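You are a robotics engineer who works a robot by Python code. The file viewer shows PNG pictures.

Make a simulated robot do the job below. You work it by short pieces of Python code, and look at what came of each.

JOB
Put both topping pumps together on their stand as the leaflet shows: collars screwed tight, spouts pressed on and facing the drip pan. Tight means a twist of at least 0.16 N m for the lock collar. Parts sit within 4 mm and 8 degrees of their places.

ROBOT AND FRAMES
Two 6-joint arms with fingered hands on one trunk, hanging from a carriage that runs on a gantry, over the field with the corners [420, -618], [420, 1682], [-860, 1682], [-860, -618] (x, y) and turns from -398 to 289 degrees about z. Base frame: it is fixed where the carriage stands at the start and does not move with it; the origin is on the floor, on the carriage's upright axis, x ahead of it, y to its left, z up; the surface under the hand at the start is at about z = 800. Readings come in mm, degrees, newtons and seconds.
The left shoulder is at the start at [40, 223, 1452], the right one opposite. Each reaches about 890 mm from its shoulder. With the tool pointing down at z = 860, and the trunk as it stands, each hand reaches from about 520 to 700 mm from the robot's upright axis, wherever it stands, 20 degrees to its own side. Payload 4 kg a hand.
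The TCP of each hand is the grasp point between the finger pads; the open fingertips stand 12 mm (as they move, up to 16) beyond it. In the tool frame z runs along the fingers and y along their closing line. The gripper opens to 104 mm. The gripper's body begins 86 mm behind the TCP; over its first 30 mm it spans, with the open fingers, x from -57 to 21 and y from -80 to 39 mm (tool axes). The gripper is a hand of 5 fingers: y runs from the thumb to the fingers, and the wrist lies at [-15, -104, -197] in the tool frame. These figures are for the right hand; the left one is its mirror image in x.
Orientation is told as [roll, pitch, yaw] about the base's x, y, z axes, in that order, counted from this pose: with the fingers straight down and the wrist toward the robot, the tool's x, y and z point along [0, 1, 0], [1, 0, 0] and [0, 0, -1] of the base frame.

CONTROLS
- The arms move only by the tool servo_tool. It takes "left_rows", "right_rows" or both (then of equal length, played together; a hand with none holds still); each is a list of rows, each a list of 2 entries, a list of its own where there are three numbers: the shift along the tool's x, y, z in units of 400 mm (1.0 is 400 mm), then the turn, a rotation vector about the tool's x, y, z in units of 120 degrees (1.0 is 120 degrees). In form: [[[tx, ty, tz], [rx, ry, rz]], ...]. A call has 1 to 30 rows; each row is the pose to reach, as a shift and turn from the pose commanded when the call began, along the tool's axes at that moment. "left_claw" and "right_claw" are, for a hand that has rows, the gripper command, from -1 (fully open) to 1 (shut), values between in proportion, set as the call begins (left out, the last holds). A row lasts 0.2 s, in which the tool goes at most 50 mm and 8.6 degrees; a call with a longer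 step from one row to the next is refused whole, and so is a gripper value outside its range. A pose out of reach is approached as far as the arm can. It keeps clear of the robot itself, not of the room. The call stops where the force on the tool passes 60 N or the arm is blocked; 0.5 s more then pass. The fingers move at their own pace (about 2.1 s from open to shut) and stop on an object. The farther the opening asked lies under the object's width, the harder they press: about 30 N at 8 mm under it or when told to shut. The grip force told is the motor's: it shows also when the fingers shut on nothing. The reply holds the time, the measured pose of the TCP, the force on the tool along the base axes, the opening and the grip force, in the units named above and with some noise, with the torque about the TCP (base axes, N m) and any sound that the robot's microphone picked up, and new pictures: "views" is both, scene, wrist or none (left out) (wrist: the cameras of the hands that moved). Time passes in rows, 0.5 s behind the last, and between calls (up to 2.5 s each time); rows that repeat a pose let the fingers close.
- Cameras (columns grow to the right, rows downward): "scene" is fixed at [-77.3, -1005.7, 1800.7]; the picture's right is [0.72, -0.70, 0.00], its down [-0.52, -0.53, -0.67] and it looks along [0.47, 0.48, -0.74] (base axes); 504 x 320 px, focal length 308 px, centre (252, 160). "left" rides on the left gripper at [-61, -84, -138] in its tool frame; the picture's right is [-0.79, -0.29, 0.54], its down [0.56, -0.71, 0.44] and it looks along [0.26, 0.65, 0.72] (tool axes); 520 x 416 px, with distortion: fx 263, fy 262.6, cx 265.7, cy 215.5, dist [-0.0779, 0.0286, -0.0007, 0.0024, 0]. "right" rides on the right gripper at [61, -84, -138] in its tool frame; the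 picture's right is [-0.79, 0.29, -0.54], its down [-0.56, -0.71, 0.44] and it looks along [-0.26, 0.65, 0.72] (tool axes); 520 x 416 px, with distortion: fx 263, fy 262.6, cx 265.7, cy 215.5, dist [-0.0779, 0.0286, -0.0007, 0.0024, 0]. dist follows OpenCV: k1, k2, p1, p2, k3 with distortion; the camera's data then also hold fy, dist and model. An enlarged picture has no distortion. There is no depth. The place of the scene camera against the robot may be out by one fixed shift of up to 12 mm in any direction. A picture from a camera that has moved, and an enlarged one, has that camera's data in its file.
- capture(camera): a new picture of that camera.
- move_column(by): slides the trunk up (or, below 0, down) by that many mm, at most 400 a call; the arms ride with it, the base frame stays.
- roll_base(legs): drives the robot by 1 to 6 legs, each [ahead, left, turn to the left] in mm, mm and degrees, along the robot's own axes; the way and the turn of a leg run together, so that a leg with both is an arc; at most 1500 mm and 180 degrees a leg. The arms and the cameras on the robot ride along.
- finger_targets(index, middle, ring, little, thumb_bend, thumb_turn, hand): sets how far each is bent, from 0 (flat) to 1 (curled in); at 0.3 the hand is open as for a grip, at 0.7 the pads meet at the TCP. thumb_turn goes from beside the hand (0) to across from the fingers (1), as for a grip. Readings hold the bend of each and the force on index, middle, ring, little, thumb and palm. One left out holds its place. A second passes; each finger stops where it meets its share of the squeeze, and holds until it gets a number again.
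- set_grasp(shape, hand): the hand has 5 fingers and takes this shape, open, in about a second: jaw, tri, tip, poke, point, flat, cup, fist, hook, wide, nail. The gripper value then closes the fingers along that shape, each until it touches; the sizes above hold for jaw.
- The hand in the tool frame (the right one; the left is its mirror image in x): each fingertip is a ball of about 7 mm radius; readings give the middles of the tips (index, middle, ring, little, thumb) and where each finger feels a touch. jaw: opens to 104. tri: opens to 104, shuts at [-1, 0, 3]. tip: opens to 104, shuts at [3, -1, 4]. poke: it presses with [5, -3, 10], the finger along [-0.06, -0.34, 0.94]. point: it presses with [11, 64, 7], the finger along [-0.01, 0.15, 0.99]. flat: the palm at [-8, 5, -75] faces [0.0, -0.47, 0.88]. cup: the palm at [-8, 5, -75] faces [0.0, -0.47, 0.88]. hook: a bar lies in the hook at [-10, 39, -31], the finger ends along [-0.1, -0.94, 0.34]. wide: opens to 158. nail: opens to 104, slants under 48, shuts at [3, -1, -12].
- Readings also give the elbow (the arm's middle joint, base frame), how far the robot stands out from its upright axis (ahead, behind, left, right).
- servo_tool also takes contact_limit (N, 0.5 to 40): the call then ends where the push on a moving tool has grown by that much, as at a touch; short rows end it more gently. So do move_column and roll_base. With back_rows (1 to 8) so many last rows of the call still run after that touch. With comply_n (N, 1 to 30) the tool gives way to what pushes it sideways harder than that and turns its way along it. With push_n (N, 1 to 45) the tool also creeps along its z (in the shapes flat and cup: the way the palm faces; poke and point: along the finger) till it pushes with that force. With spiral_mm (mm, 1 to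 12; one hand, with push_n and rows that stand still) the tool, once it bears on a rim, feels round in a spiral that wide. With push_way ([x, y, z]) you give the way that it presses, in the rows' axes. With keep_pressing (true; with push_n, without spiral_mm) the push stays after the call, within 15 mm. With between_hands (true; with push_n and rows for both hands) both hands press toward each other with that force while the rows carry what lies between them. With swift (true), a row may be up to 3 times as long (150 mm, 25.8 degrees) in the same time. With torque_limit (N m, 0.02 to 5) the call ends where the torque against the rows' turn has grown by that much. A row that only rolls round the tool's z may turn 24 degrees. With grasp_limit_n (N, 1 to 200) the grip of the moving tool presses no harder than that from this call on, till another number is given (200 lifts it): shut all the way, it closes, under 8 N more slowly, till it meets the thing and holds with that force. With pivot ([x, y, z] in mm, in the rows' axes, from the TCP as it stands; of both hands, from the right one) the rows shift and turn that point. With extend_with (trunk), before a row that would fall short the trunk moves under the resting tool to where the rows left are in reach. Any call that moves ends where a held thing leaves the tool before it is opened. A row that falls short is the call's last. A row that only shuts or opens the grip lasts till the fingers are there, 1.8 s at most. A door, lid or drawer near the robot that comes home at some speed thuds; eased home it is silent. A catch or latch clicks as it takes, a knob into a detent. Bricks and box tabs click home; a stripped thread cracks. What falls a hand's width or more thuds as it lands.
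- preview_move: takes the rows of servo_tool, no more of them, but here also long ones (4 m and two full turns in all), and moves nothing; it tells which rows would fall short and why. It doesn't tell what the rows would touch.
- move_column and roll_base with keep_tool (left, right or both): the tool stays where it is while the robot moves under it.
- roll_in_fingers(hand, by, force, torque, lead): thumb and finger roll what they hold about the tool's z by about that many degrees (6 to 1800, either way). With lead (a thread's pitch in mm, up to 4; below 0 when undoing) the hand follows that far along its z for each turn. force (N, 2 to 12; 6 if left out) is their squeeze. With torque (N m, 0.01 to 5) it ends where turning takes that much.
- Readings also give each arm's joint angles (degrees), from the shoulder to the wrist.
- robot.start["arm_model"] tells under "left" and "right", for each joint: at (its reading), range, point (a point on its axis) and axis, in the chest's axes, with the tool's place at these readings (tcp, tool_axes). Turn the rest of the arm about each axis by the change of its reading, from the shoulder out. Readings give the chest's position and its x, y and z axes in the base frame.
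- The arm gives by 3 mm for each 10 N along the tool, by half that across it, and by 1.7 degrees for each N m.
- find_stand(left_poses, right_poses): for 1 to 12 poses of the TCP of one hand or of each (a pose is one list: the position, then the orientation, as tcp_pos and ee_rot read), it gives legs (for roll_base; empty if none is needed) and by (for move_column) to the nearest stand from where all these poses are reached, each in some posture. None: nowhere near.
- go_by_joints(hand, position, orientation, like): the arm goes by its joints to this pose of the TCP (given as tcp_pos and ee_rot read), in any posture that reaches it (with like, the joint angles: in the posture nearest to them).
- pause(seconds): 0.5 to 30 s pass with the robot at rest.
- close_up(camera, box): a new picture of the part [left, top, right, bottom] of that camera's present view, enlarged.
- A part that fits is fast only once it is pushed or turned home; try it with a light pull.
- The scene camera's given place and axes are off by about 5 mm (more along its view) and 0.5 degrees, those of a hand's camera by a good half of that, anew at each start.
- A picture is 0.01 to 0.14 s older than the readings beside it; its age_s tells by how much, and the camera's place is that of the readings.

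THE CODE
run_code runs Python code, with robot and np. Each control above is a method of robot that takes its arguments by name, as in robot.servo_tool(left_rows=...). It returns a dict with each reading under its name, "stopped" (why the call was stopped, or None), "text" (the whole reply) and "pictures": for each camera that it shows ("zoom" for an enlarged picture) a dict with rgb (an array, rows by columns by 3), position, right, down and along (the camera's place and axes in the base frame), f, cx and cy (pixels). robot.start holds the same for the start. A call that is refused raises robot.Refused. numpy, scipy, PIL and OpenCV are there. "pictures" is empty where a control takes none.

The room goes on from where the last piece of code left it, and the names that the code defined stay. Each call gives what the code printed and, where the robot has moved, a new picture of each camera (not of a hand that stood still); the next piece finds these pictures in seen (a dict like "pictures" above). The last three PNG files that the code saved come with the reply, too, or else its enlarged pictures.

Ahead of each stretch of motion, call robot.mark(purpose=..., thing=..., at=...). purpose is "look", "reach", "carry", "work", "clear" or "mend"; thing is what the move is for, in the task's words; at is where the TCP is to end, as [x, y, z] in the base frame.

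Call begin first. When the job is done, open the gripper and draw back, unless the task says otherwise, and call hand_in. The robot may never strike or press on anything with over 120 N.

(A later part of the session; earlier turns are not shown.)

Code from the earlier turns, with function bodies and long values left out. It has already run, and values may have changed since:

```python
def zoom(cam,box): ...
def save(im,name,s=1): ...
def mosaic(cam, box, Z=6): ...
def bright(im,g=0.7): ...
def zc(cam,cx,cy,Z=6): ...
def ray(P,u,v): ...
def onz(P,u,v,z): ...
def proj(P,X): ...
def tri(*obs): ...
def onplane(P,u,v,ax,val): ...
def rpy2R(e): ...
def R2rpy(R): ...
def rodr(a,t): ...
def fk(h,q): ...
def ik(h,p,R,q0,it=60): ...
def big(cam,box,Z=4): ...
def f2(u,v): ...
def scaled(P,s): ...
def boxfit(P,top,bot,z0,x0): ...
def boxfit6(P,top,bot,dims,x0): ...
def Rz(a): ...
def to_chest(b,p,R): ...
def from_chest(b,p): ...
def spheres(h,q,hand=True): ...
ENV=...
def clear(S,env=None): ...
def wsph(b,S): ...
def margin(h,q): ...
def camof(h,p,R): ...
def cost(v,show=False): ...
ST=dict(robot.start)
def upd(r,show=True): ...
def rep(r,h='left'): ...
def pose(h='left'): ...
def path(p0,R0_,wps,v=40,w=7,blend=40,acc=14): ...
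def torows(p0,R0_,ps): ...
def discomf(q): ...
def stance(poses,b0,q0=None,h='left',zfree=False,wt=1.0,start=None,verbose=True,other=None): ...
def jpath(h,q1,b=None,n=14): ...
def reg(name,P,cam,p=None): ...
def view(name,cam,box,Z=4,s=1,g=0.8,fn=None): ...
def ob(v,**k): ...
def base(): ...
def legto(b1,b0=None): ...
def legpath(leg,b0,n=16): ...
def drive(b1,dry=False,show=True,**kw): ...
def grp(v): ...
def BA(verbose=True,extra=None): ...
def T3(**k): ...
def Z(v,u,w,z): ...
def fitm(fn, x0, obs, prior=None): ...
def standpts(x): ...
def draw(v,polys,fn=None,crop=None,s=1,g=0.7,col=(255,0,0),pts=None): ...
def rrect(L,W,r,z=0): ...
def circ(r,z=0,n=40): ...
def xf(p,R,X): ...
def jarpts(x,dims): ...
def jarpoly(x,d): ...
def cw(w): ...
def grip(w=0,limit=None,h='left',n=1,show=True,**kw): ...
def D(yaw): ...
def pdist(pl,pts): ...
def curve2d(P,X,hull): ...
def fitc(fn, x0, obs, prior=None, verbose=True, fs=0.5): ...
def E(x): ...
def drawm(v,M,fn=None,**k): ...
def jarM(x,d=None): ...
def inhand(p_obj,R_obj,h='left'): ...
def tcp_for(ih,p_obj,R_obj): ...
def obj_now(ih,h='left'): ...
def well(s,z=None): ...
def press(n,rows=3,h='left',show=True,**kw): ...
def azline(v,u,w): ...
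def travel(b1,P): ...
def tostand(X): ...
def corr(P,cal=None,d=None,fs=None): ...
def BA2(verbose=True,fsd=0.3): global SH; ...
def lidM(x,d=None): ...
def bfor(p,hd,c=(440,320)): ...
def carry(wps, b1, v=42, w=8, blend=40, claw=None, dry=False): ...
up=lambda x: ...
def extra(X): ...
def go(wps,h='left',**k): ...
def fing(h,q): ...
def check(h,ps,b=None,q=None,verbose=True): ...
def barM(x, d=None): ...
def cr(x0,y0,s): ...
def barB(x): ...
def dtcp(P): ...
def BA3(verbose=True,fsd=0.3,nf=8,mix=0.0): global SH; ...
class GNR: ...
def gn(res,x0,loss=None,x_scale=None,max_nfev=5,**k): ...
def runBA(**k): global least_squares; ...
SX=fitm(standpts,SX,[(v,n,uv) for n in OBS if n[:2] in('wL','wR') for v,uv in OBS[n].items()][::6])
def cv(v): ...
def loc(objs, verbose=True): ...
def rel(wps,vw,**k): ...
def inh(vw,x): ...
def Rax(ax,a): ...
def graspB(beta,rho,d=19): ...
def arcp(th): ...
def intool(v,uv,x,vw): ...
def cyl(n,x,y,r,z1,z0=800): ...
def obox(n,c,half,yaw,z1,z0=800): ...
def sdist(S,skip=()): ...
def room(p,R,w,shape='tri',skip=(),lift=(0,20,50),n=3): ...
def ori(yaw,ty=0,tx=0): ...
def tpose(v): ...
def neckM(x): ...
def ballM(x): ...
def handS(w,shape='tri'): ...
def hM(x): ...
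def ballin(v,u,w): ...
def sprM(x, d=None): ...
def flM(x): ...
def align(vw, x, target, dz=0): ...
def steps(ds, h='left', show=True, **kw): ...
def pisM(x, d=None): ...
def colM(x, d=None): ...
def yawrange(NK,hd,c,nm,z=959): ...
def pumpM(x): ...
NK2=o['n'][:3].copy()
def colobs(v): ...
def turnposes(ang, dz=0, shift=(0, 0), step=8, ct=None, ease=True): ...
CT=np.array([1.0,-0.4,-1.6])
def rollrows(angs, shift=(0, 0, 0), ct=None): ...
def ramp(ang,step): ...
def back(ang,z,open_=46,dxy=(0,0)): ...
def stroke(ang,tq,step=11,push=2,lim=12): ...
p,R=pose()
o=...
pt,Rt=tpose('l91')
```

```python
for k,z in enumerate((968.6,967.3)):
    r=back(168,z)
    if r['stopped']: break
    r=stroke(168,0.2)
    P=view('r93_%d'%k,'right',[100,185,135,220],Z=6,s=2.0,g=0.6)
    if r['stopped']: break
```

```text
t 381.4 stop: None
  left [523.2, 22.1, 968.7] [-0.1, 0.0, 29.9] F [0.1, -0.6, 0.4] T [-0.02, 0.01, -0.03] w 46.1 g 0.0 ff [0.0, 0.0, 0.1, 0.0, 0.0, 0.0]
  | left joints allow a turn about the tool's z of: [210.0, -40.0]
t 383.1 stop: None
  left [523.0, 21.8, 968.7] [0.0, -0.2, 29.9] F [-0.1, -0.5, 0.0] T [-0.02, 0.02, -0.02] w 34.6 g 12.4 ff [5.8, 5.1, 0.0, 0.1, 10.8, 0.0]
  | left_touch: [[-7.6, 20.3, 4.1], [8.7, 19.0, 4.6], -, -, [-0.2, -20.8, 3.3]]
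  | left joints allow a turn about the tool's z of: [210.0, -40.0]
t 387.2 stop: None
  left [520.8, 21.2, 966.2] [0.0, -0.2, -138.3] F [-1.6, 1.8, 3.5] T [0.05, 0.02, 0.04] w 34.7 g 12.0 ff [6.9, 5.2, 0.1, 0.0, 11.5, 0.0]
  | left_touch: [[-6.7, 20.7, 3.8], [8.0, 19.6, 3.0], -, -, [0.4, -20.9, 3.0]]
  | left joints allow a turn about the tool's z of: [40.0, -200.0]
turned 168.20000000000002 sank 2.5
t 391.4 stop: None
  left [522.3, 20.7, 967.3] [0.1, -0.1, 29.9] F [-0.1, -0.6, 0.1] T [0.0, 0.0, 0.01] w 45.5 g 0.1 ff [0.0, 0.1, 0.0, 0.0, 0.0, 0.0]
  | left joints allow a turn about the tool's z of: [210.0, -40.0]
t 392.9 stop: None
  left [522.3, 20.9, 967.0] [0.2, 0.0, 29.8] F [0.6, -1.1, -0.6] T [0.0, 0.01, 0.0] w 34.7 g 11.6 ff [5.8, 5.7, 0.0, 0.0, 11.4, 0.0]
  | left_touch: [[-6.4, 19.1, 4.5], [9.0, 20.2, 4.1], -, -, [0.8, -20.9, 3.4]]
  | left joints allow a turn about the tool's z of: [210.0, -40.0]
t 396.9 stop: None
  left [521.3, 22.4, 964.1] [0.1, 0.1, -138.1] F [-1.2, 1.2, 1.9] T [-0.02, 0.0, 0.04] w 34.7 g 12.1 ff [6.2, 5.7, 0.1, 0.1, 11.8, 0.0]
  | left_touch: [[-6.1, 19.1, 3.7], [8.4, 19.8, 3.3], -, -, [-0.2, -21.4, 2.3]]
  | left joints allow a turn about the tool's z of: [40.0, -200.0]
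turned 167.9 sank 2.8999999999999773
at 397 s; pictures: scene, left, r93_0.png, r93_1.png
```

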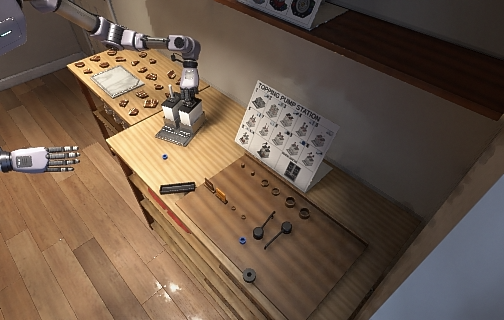

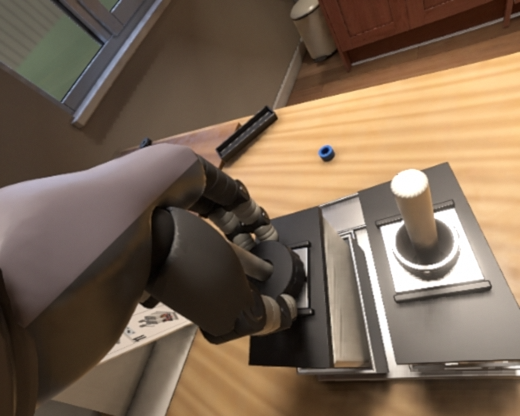

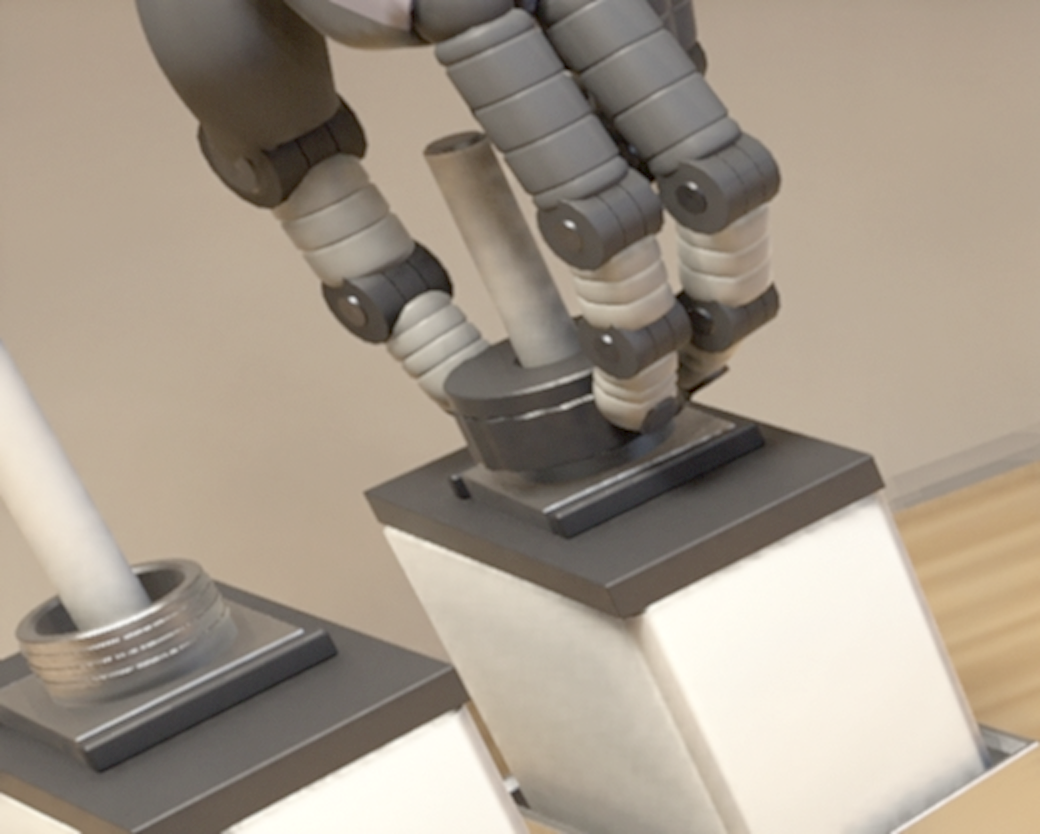

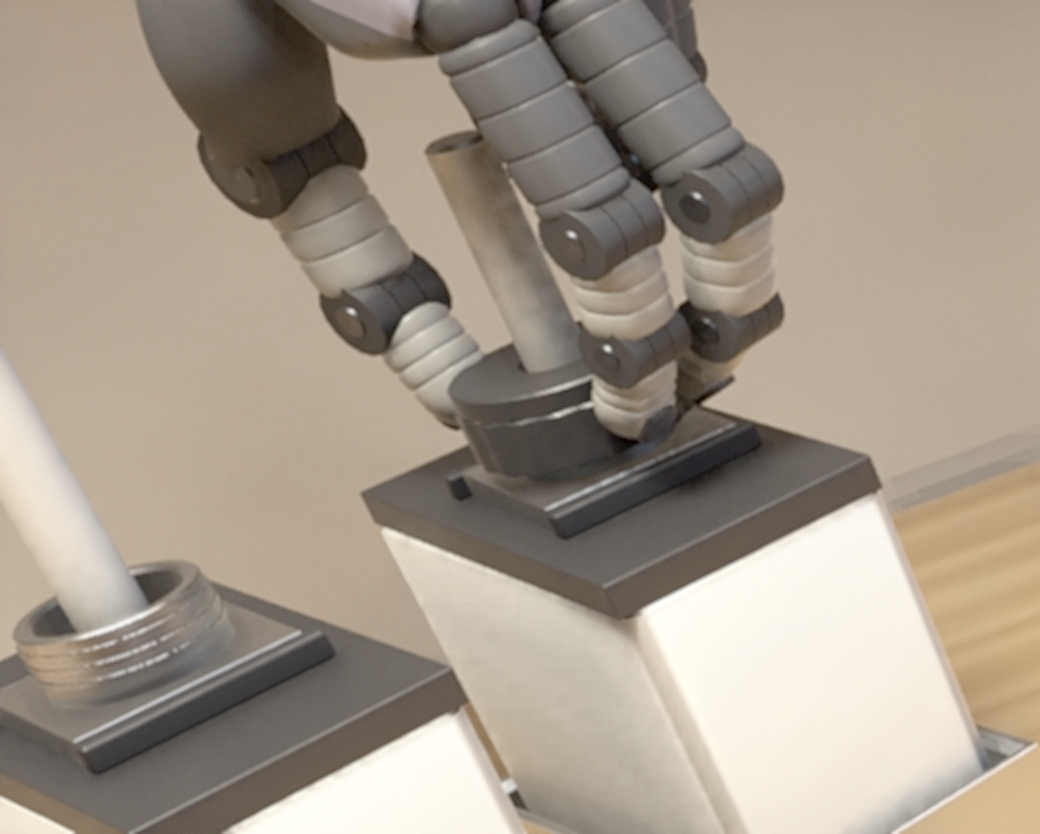

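```python
for k,(z,st) in enumerate(((966.2,9),(965.0,7))):
    r=back(168,z)
    if r['stopped']: break
    r=stroke(168,0.12,step=st)
    P=view('r94_%d'%k,'right',[100,185,135,220],Z=6,s=2.0,g=0.6)
    if r['stopped']: break
```

```text
t 400.9 stop: None
  left [523.8, 22.1, 966.1] [-0.1, 0.1, 29.4] F [0.5, 0.6, -0.7] T [0.0, -0.01, 0.04] w 46.0 g 0.1 ff [0.0, 0.1, 0.1, 0.0, 0.0, 0.0]
  | left joints allow a turn about the tool's z of: [210.0, -40.0]
t 402.6 stop: None
  left [522.2, 20.8, 966.0] [-0.1, 0.0, 29.9] F [-0.7, -0.4, 0.5] T [0.01, -0.02, -0.04] w 34.9 g 11.8 ff [6.2, 4.8, 0.1, 0.1, 11.0, 0.0]
  | left_touch: [[-7.0, 19.9, 5.0], [7.9, 18.9, 4.7], -, -, [-1.1, -20.3, 4.4]]
  | left joints allow a turn about the tool's z of: [210.0, -40.0]
t 407.4 stop: None
  left [520.1, 23.0, 966.0] [0.1, -0.3, -138.4] F [0.1, -1.2, 2.4] T [-0.03, 0.07, 0.02] w 34.8 g 12.1 ff [7.1, 5.4, 0.0, 0.0, 10.7, 0.0]
  | left_touch: [[-7.2, 19.7, 4.9], [8.3, 19.4, 4.2], -, -, [-0.6, -20.9, 3.6]]
  | left joints allow a turn about the tool's z of: [40.0, -200.0]
turned 168.3 sank 0.0
t 411.6 stop: None
  left [522.4, 22.5, 964.5] [0.1, -0.1, 30.0] F [-0.8, 0.9, -0.1] T [0.01, 0.05, 0.02] w 46.3 g 0.2 ff [0.0, 0.0, 0.0, 0.0, 0.0, 0.0]
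  | left joints allow a turn about the tool's z of: [210.0, -40.0]
t 413.8 stop: None
  left [522.3, 22.0, 964.3] [0.0, 0.1, 29.6] F [-0.1, -0.8, 0.5] T [-0.03, 0.03, 0.03] w 34.9 g 10.4 ff [5.2, 4.1, 0.0, 0.0, 9.9, 0.0]
  | left_touch: [[-4.8, 17.0, 3.5], [10.6, 17.7, 4.3], -, -, [-0.5, -22.1, 4.2]]
  | left joints allow a turn about the tool's z of: [210.0, -40.0]
t 416.3 stop: stopped in row 10 (left hand): the torque grew by the amount asked; the commanded pose is now the measured one
  left [522.1, 22.2, 964.2] [0.3, 0.2, -25.9] F [0.0, -2.3, 1.1] T [-0.05, 0.01, 0.08] w 34.3 g 11.8 ff [6.0, 5.4, 0.0, 0.1, 11.3, 0.0]
  | left_touch: [[-5.4, 18.2, 4.2], [9.3, 18.7, 3.4], -, -, [-0.3, -22.1, 3.9]]
  | left joints allow a turn about the tool's z of: [150.0, -90.0]
  | stopped in row 10 (left hand): the torque grew by the amount asked; the commanded pose is now the measured one
turned 55.5 sank 0.09999999999990905
at 416 s; pictures: scene, left, r94_0.png, r94_1.png
```

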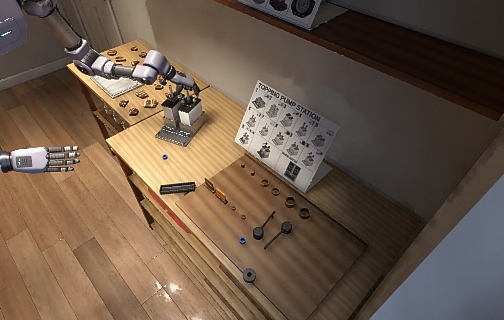

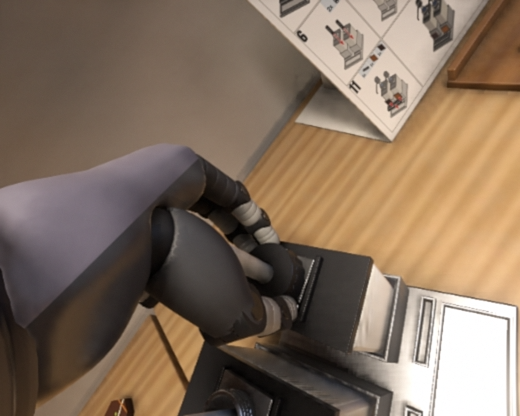

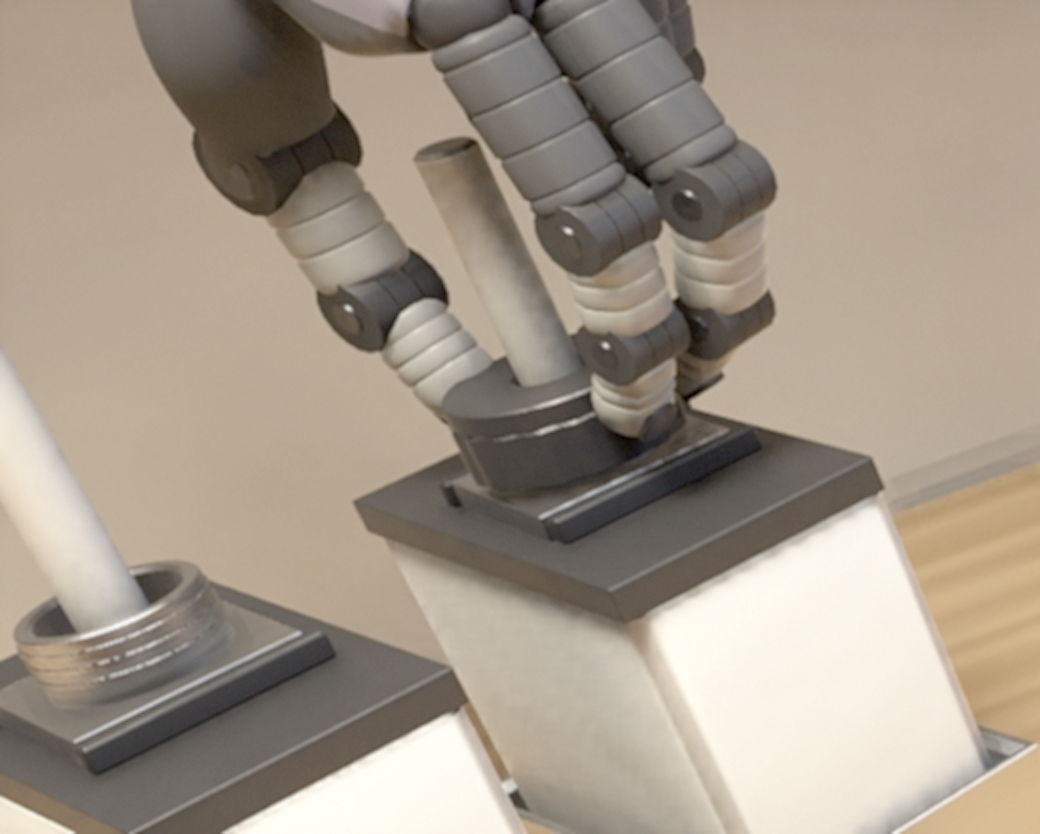

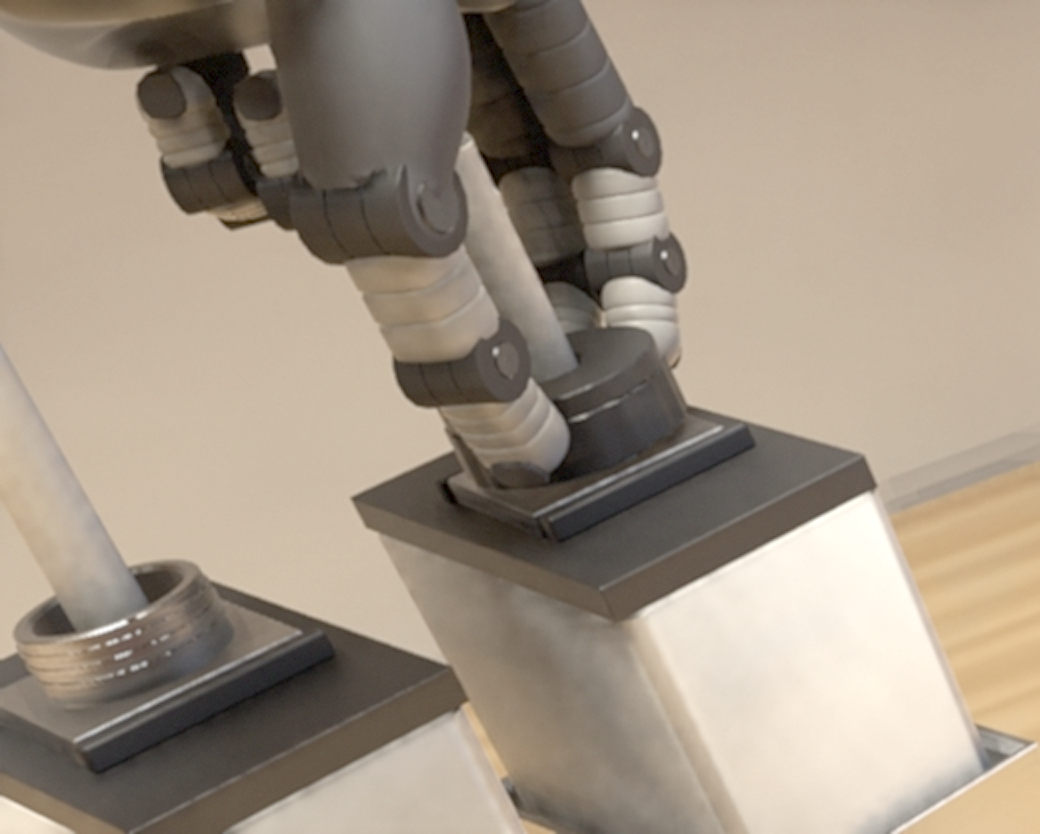

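```python
def tighten(goal=0.25,step=5,nmax=6):
    for i in range(nmax):
        r=upd(robot.servo_tool(left_rows=rollrows([step*0.5,step]),torque_limit=0.3),False)
        print(r['left_ee_rot'][2],'T',r['left_wrist_torque'],'F',r['left_contact_force'],r['left_finger forces'],r['stopped'],[l for l in r['text'].split('\n') if 'heard' in l])
        if r['left_wrist_torque'][2]>=goal or r['stopped']: break
    return r
r=tighten(0.25,5,4)
P=view('l95','left',[225,220,415,380],Z=5,g=0.6)
P=view('r95','right',[100,185,135,220],Z=6,s=2.0,g=0.6)
```

```text
-30.7 T [0.0, -0.02, 0.17] F [0.7, -0.6, 0.3] [6.2, 5.2, 0.1, 0.1, 10.8, 0.0] None []
-35.4 T [0.0, 0.01, 0.22] F [0.5, -2.5, -0.6] [6.2, 5.4, 0.0, 0.0, 11.2, 0.0] None []
-40.3 T [0.01, 0.03, 0.31] F [0.2, -2.5, 2.3] [6.4, 6.0, 0.0, 0.1, 12.4, 0.0] None []
at 419 s; pictures: scene, left, l95.png, r95.png
```

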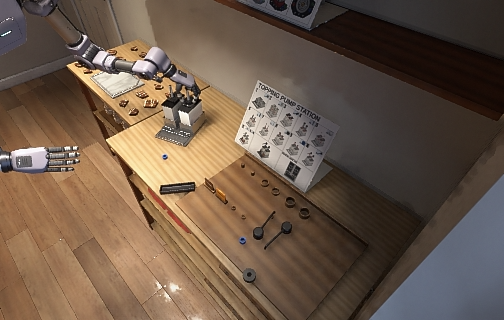

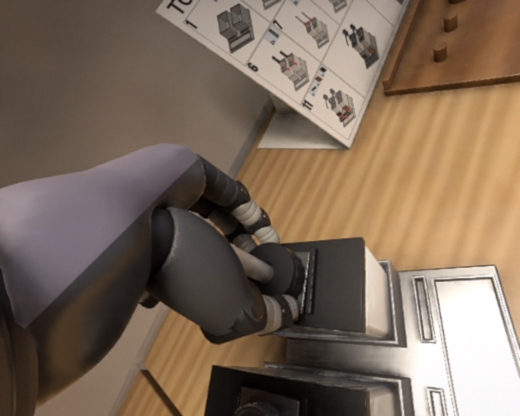

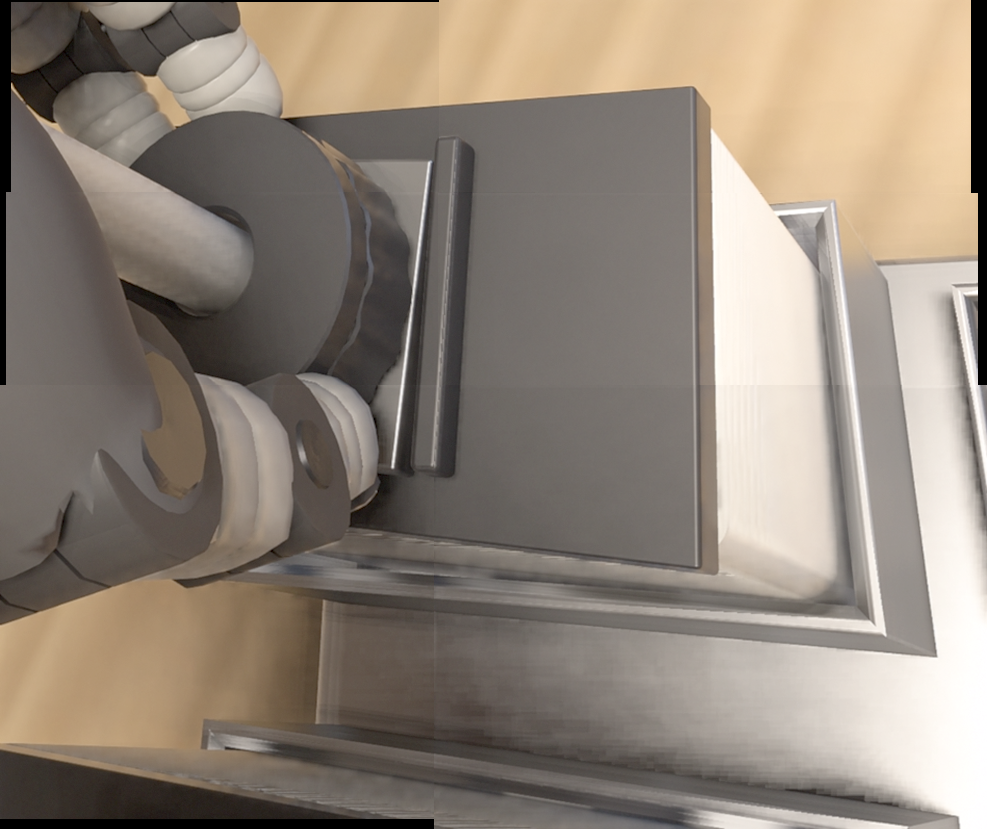

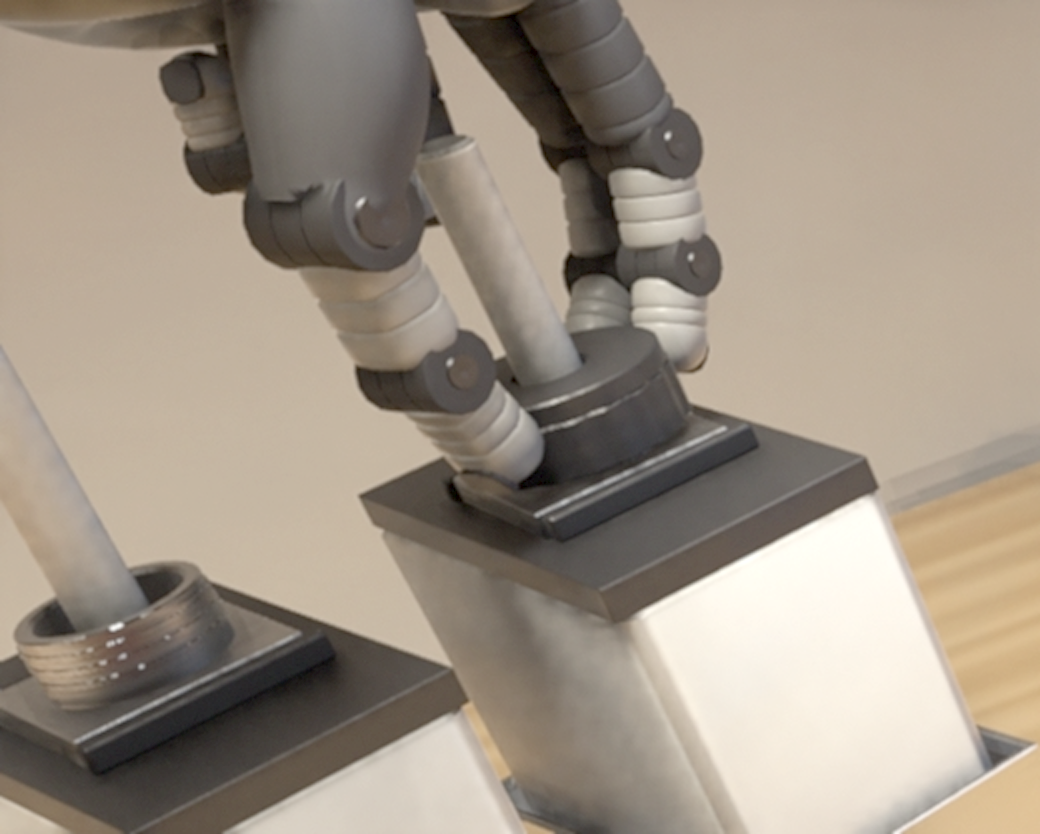

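```python
def yawof(v,a,b,z):
    A,B=Z(v,*a,z),Z(v,*b,z); return round(float(np.degrees(np.arctan2(*(B-A)[[1,0]]))-90),1),np.round((A+B)/2,1),round(float(np.linalg.norm(B-A)),1)
print('flange',yawof('l95',(431,161),(391,470),946.5)); print('lid',yawof('l95',(692,88),(697,567),941)); print('well',yawof('l95',(832,201),(884,633),864.7))
print('left well',yawof('l95',(950,816),(205,721),864.7)); print(well(-1),SX)
```

```text
flange (16.5, array([502.4,  17.1, 946.5]), 40.4)
lid (19.4, array([470.5,   4. , 941. ]), 57.1)
well (22.6, array([467.5,  -1.7, 864.7]), 67.2)
left well (-66.6, array([498.2,  72.8, 864.7]), 125.2)
[523.4  22.6 864.7] [505.7  65.1  22.6 119.3  67.3  92.  864.7]
at 419 s; pictures: none, as the robot has not moved
```

```python
r=upd(robot.servo_tool(left_rows=rollrows([-3,-6,-9,-11]),torque_limit=0.36))
P=view('l96','left',[225,220,415,380],Z=5,g=0.6)
```

```text
t 420.0 stop: None
  left [521.9, 20.4, 964.1] [0.1, -0.1, -30.1] F [-1.5, -1.9, 3.1] T [-0.03, 0.04, 0.0] w 33.5 g 11.5 ff [5.6, 5.9, 0.1, 0.0, 11.2, 0.0]
  | left_touch: [[-5.2, 17.6, 3.6], [10.6, 19.0, 4.1], -, -, [4.6, -22.5, 4.2]]
  | left joints allow a turn about the tool's z of: [150.0, -100.0]
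at 420 s; pictures: scene, left, l96.png
```

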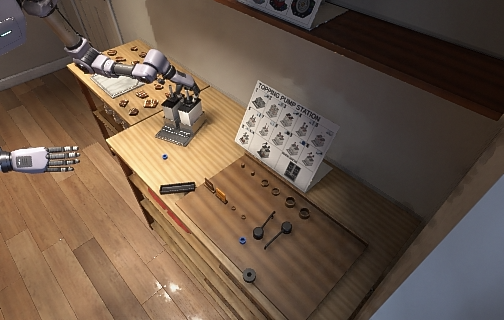

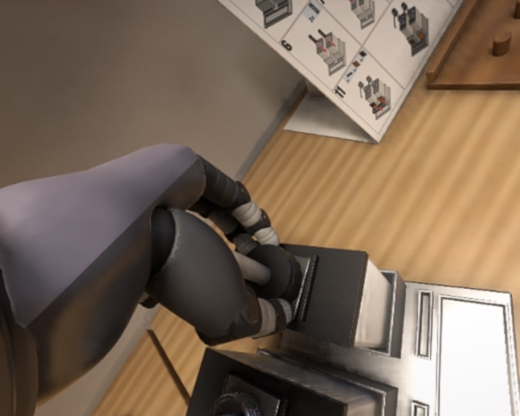

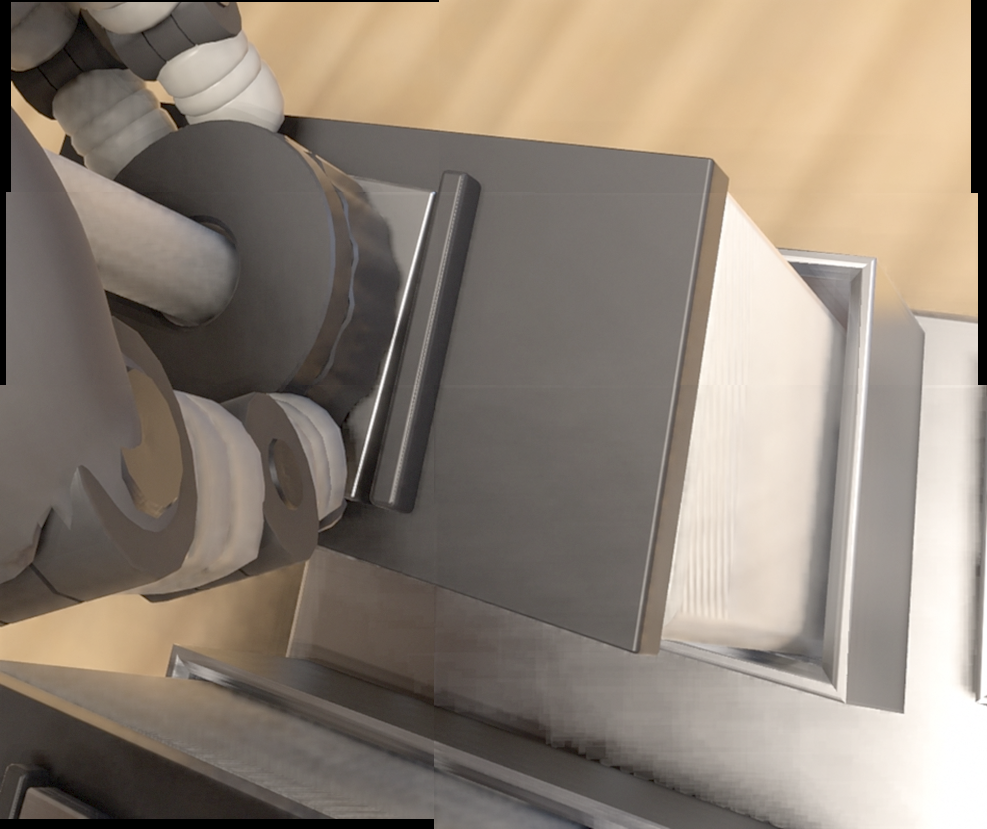

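```python
print('flange',yawof('l96',(434,193),(353,497),946.5)); print('lid',yawof('l96',(710,160),(636,650),941)); print('well',yawof('l96',(874,259),(842,699),864.7))
r=upd(robot.servo_tool(left_rows=rollrows([-1.5,-3.5,-5.5],shift=(0,0,0.7)),torque_limit=0.1))
P=view('l97','left',[225,220,415,380],Z=5,g=0.6)
```

```text
flange (18.4, array([503.4,  18.7, 946.5]), 40.3)
lid (20.8, array([471.6,   5. , 941. ]), 57.2)
well (22.3, array([467.8,  -1.8, 864.7]), 67.3)
t 421.1 stop: None
  left [521.5, 21.1, 964.4] [0.3, 0.2, -24.8] F [1.6, 0.5, -0.5] T [0.05, 0.02, -0.03] w 33.1 g 11.9 ff [6.3, 5.4, 0.0, 0.0, 10.4, 0.1]
  | left_touch: [[-5.5, 16.5, 4.2], [9.7, 19.4, 4.1], -, -, [2.4, -22.0, 4.1]]
  | left joints allow a turn about the tool's z of: [150.0, -90.0]
at 421 s; pictures: scene, left, l97.png
```

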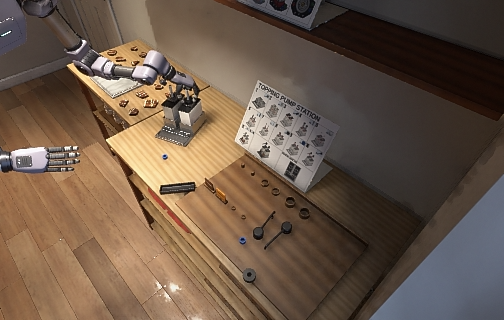

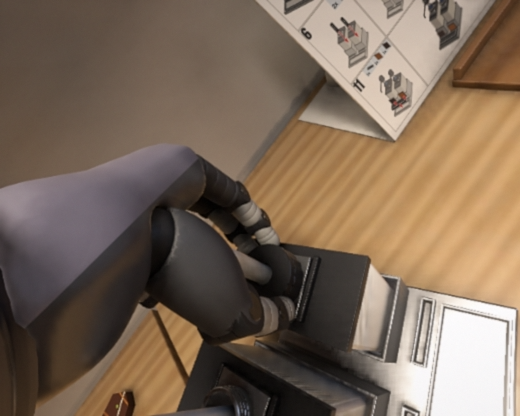

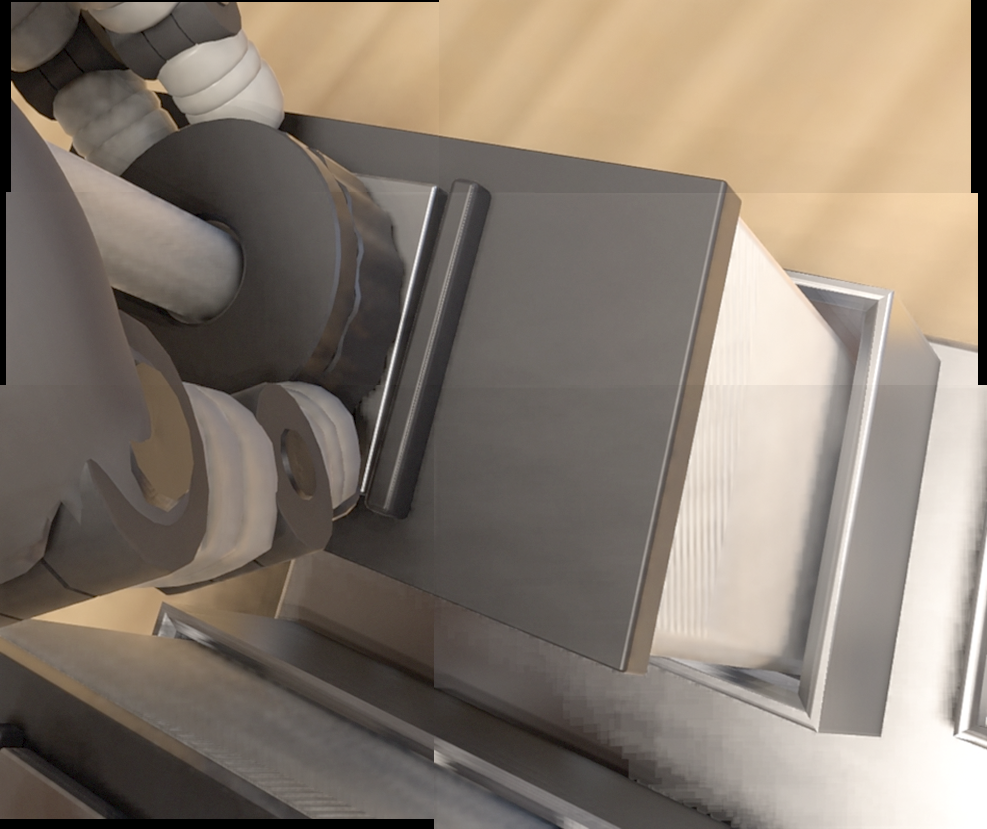

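```python
print('flange',yawof('l97',(436,187),(361,493),946.5)); print('lid',yawof('l97',(723,182),(623,669),941)); print('well',yawof('l97',(892,290),(814,729),864.7))
robot.mark(purpose='clear',thing='first lock collar',at=[522,22,1046])
r=grip(58,n=2,show=False)
P=view('r98','right',[100,185,135,220],Z=6,s=2.0,g=0.6)
Rg=ori(-82); pg=np.r_[201,-703,813+14.0]-Rg@np.array([1,0,0]); print(room(pg,Rg,58,'tri',skip=('collar2',)))
b1=bfor(pg,-78,(455,380)); T=travel(b1,(np.r_[pg[:2],1048],Rg)); print(b1,T[0],R2rpy(T[1])); check('left',[(pg+[0,0,200],Rg),(pg,Rg)],b1)
p,R=pose(); Rm=ori(-48)
ENV_=dict(ENV); del ENV['rodR']
r=go([(p+[0,0,72],Rm),(np.r_[p[:2],1046],ori(-56)),T],v=22,w=8,blend=8,show=False)
ENV.update(ENV_)
P=view('r98b','right',[75,160,140,230],Z=6,s=2.0,g=0.7)
robot.mark(purpose='reach',thing='second lock collar',at=[float(v) for v in pg])
drive(b1,show=False)
r=go([(pg+[0,0,42],Rg)],v=34,acc=11)
P=view('l99','left',[235,230,385,370],Z=6,s=1.15)
P=view('r99','right',[105,210,185,290],Z=6,s=1.7)
```

```text
flange (24.9, array([504.5,  16.8, 946.5]), 40.5)
lid (23.1, array([472.7,   3.2, 941. ]), 57.0)
well (22.2, array([468.7,  -1.2, 864.7]), 67.9)
[(77.9, 'ring2'), (93.1, 'sp1'), (146.1, 'sp2')]
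[-266.3 -337.1  -78.  1453. ] [ 483.2    0.1 1048. ] [  0.   0. -70.]
check left n 2 ikerr 0.2 margin 28 dq 37 j2min 16 clear (65.0, 'table', 18) q [ -1.7  15.8   0.   79.8  22.3 -41.8 -10.1]
   err [1.5 0.5 0.4] ang 0.29
leg [ 502.3 -392.2  -12. ] {'left': (41.0, 'rodR', 27), 'right': (233.0, 'sill', 29)} ymin -337 tcp max x 485 end [ 201.6 -702.8 1048.4]
t 430.3 stop: None
  left [200.5, -704.1, 868.6] [0.1, 0.1, -81.7] F [0.4, 0.1, 0.1] T [0.01, -0.01, 0.01] w 57.4 g 0.1 ff [0.0, 0.0, 0.0, 0.1, 0.1, 0.1]
  | left joints allow a turn about the tool's z of: [110.0, -170.0]
   err [ 0.5 -1.  -0.4] ang 0.33
at 430 s; pictures: scene, right, left, r98b.png, l99.png, r99.png
```

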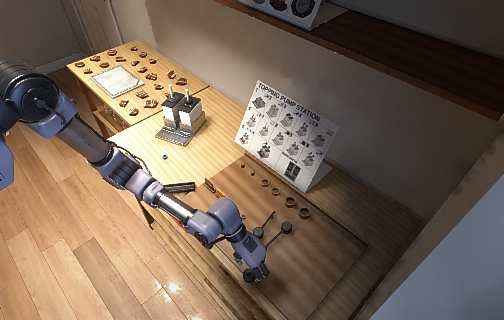

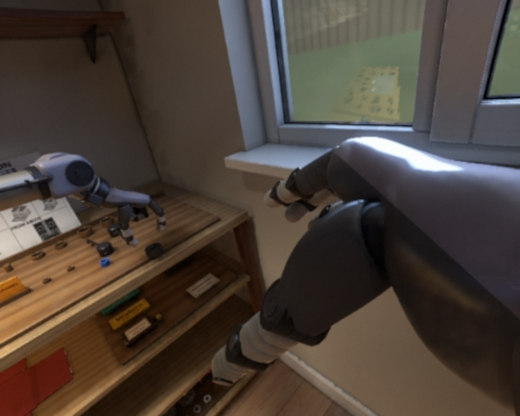

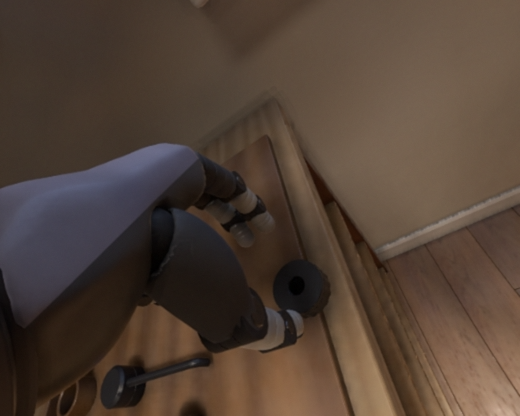

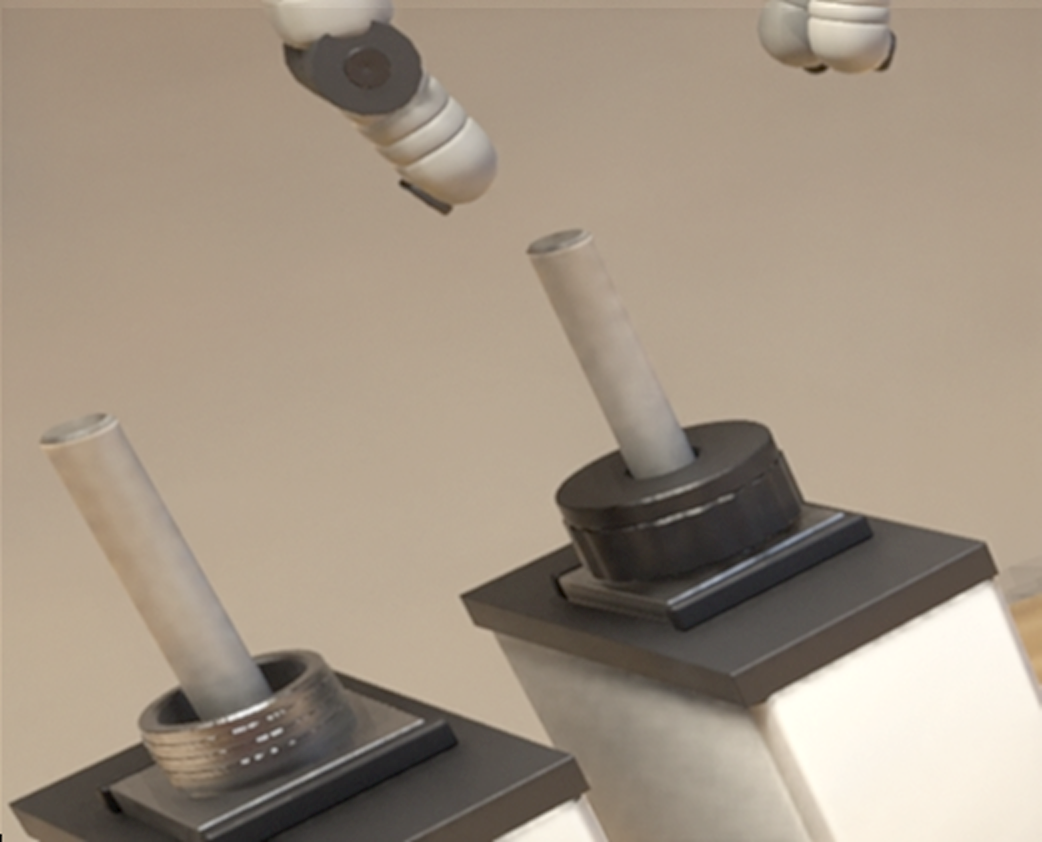

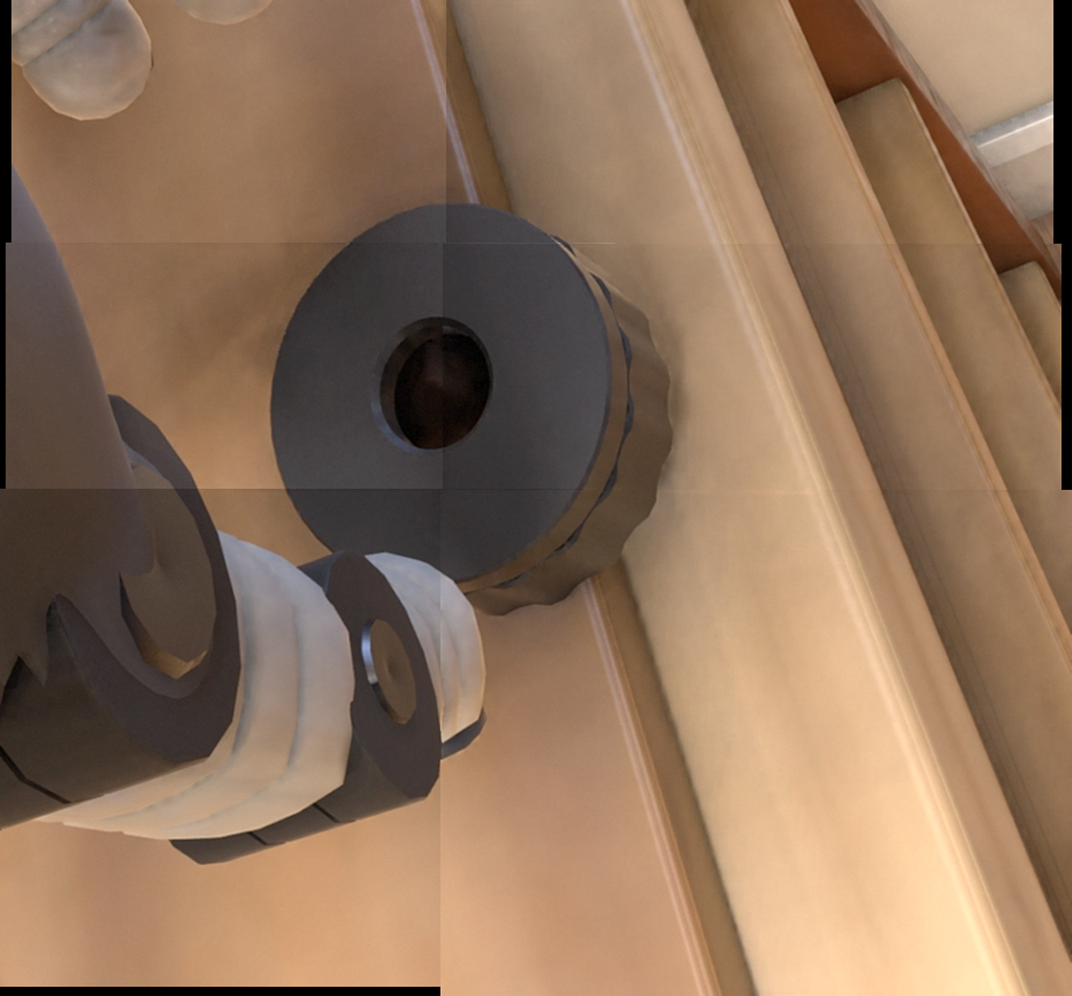

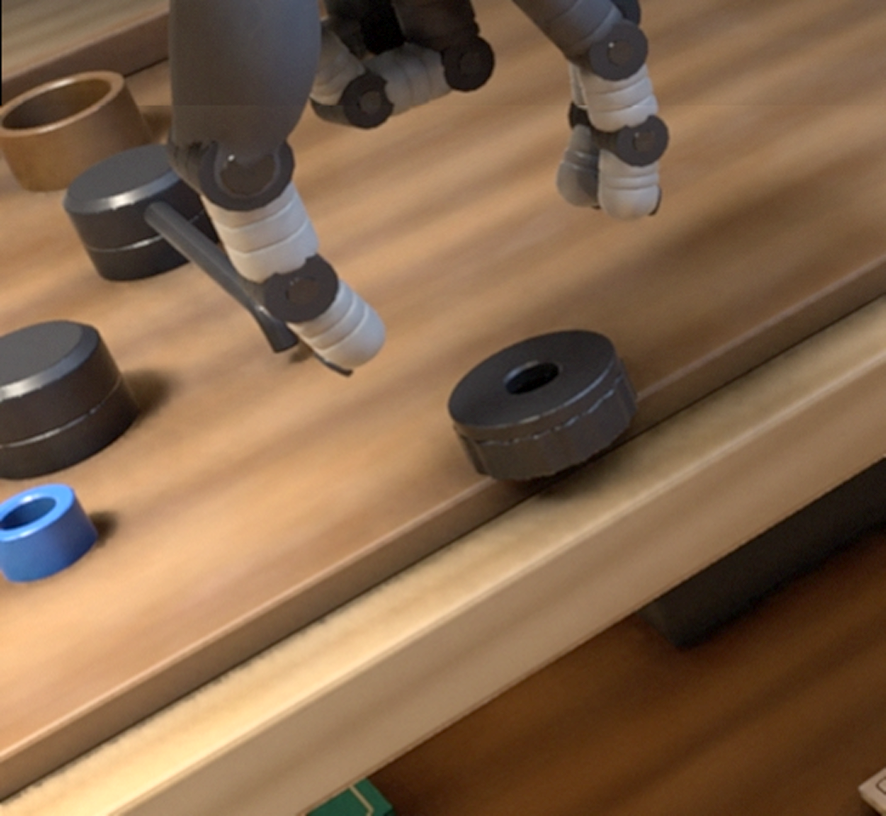

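```python
o=loc(dict(c=dict(fn=colM,x=np.array([201,-703,829.3]),sd=[3,3,1.2],obs=[('l99','top',[(271,410),(290,318),(350,243),(455,204),(535,222),(588,282),(611,365),(598,445),(555,525),(490,571),(290,507)]),('l99','hole',[(371,392),(394,337),(440,317),(480,337),(494,380),(476,430),(428,454),(385,433)]),('l99','H',[(671,385),(670,450),(650,515),(612,567),(555,603),(652,325)]),
('r99','Pc',(531,377)),('r99','top',[(448,406),(480,362),(575,329),(614,348),(580,395),(500,428)]),('r99','H',[(478,472),(520,481),(590,460),(637,403),(626,373),(458,440)])])))
C2=o['c']; pg=C2+[0,0,-6.0]-Rg@np.array([1.0,-0.3,3.6]); print(pg,tpose('l99')[0])
P=view('l99b','left',[90,340,230,416],Z=6)
P=view('r99b','right',[75,215,135,275],Z=6,s=2)
r=rel([(pg,Rg)],'l99',v=12,contact_limit=2)
P=view('l100','left',[220,205,370,345],Z=6,s=1.15)
```

```text
big res c r99 H [ 0.4 -0.4 -1.1  0.2  0.4 -0. ]
c [199.96, -702.73, 829.91] sd [0.76, 0.67, 0.71]
[ 199.  -703.2  827.5] [ 200.2 -704.6  868.4]
t 432.4 stop: None
  left [199.2, -703.2, 827.1] [-0.1, 0.1, -82.1] F [0.1, -0.6, 0.1] T [-0.01, 0.01, 0.02] w 57.4 g 0.1 ff [0.0, 0.0, 0.0, 0.1, 0.0, 0.1]
  | left joints allow a turn about the tool's z of: [90.0, -140.0]
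   err [-0.1 -0.5 -0.6] ang 0.20
at 432 s; pictures: scene, left, l99b.png, r99b.png, l100.png
```

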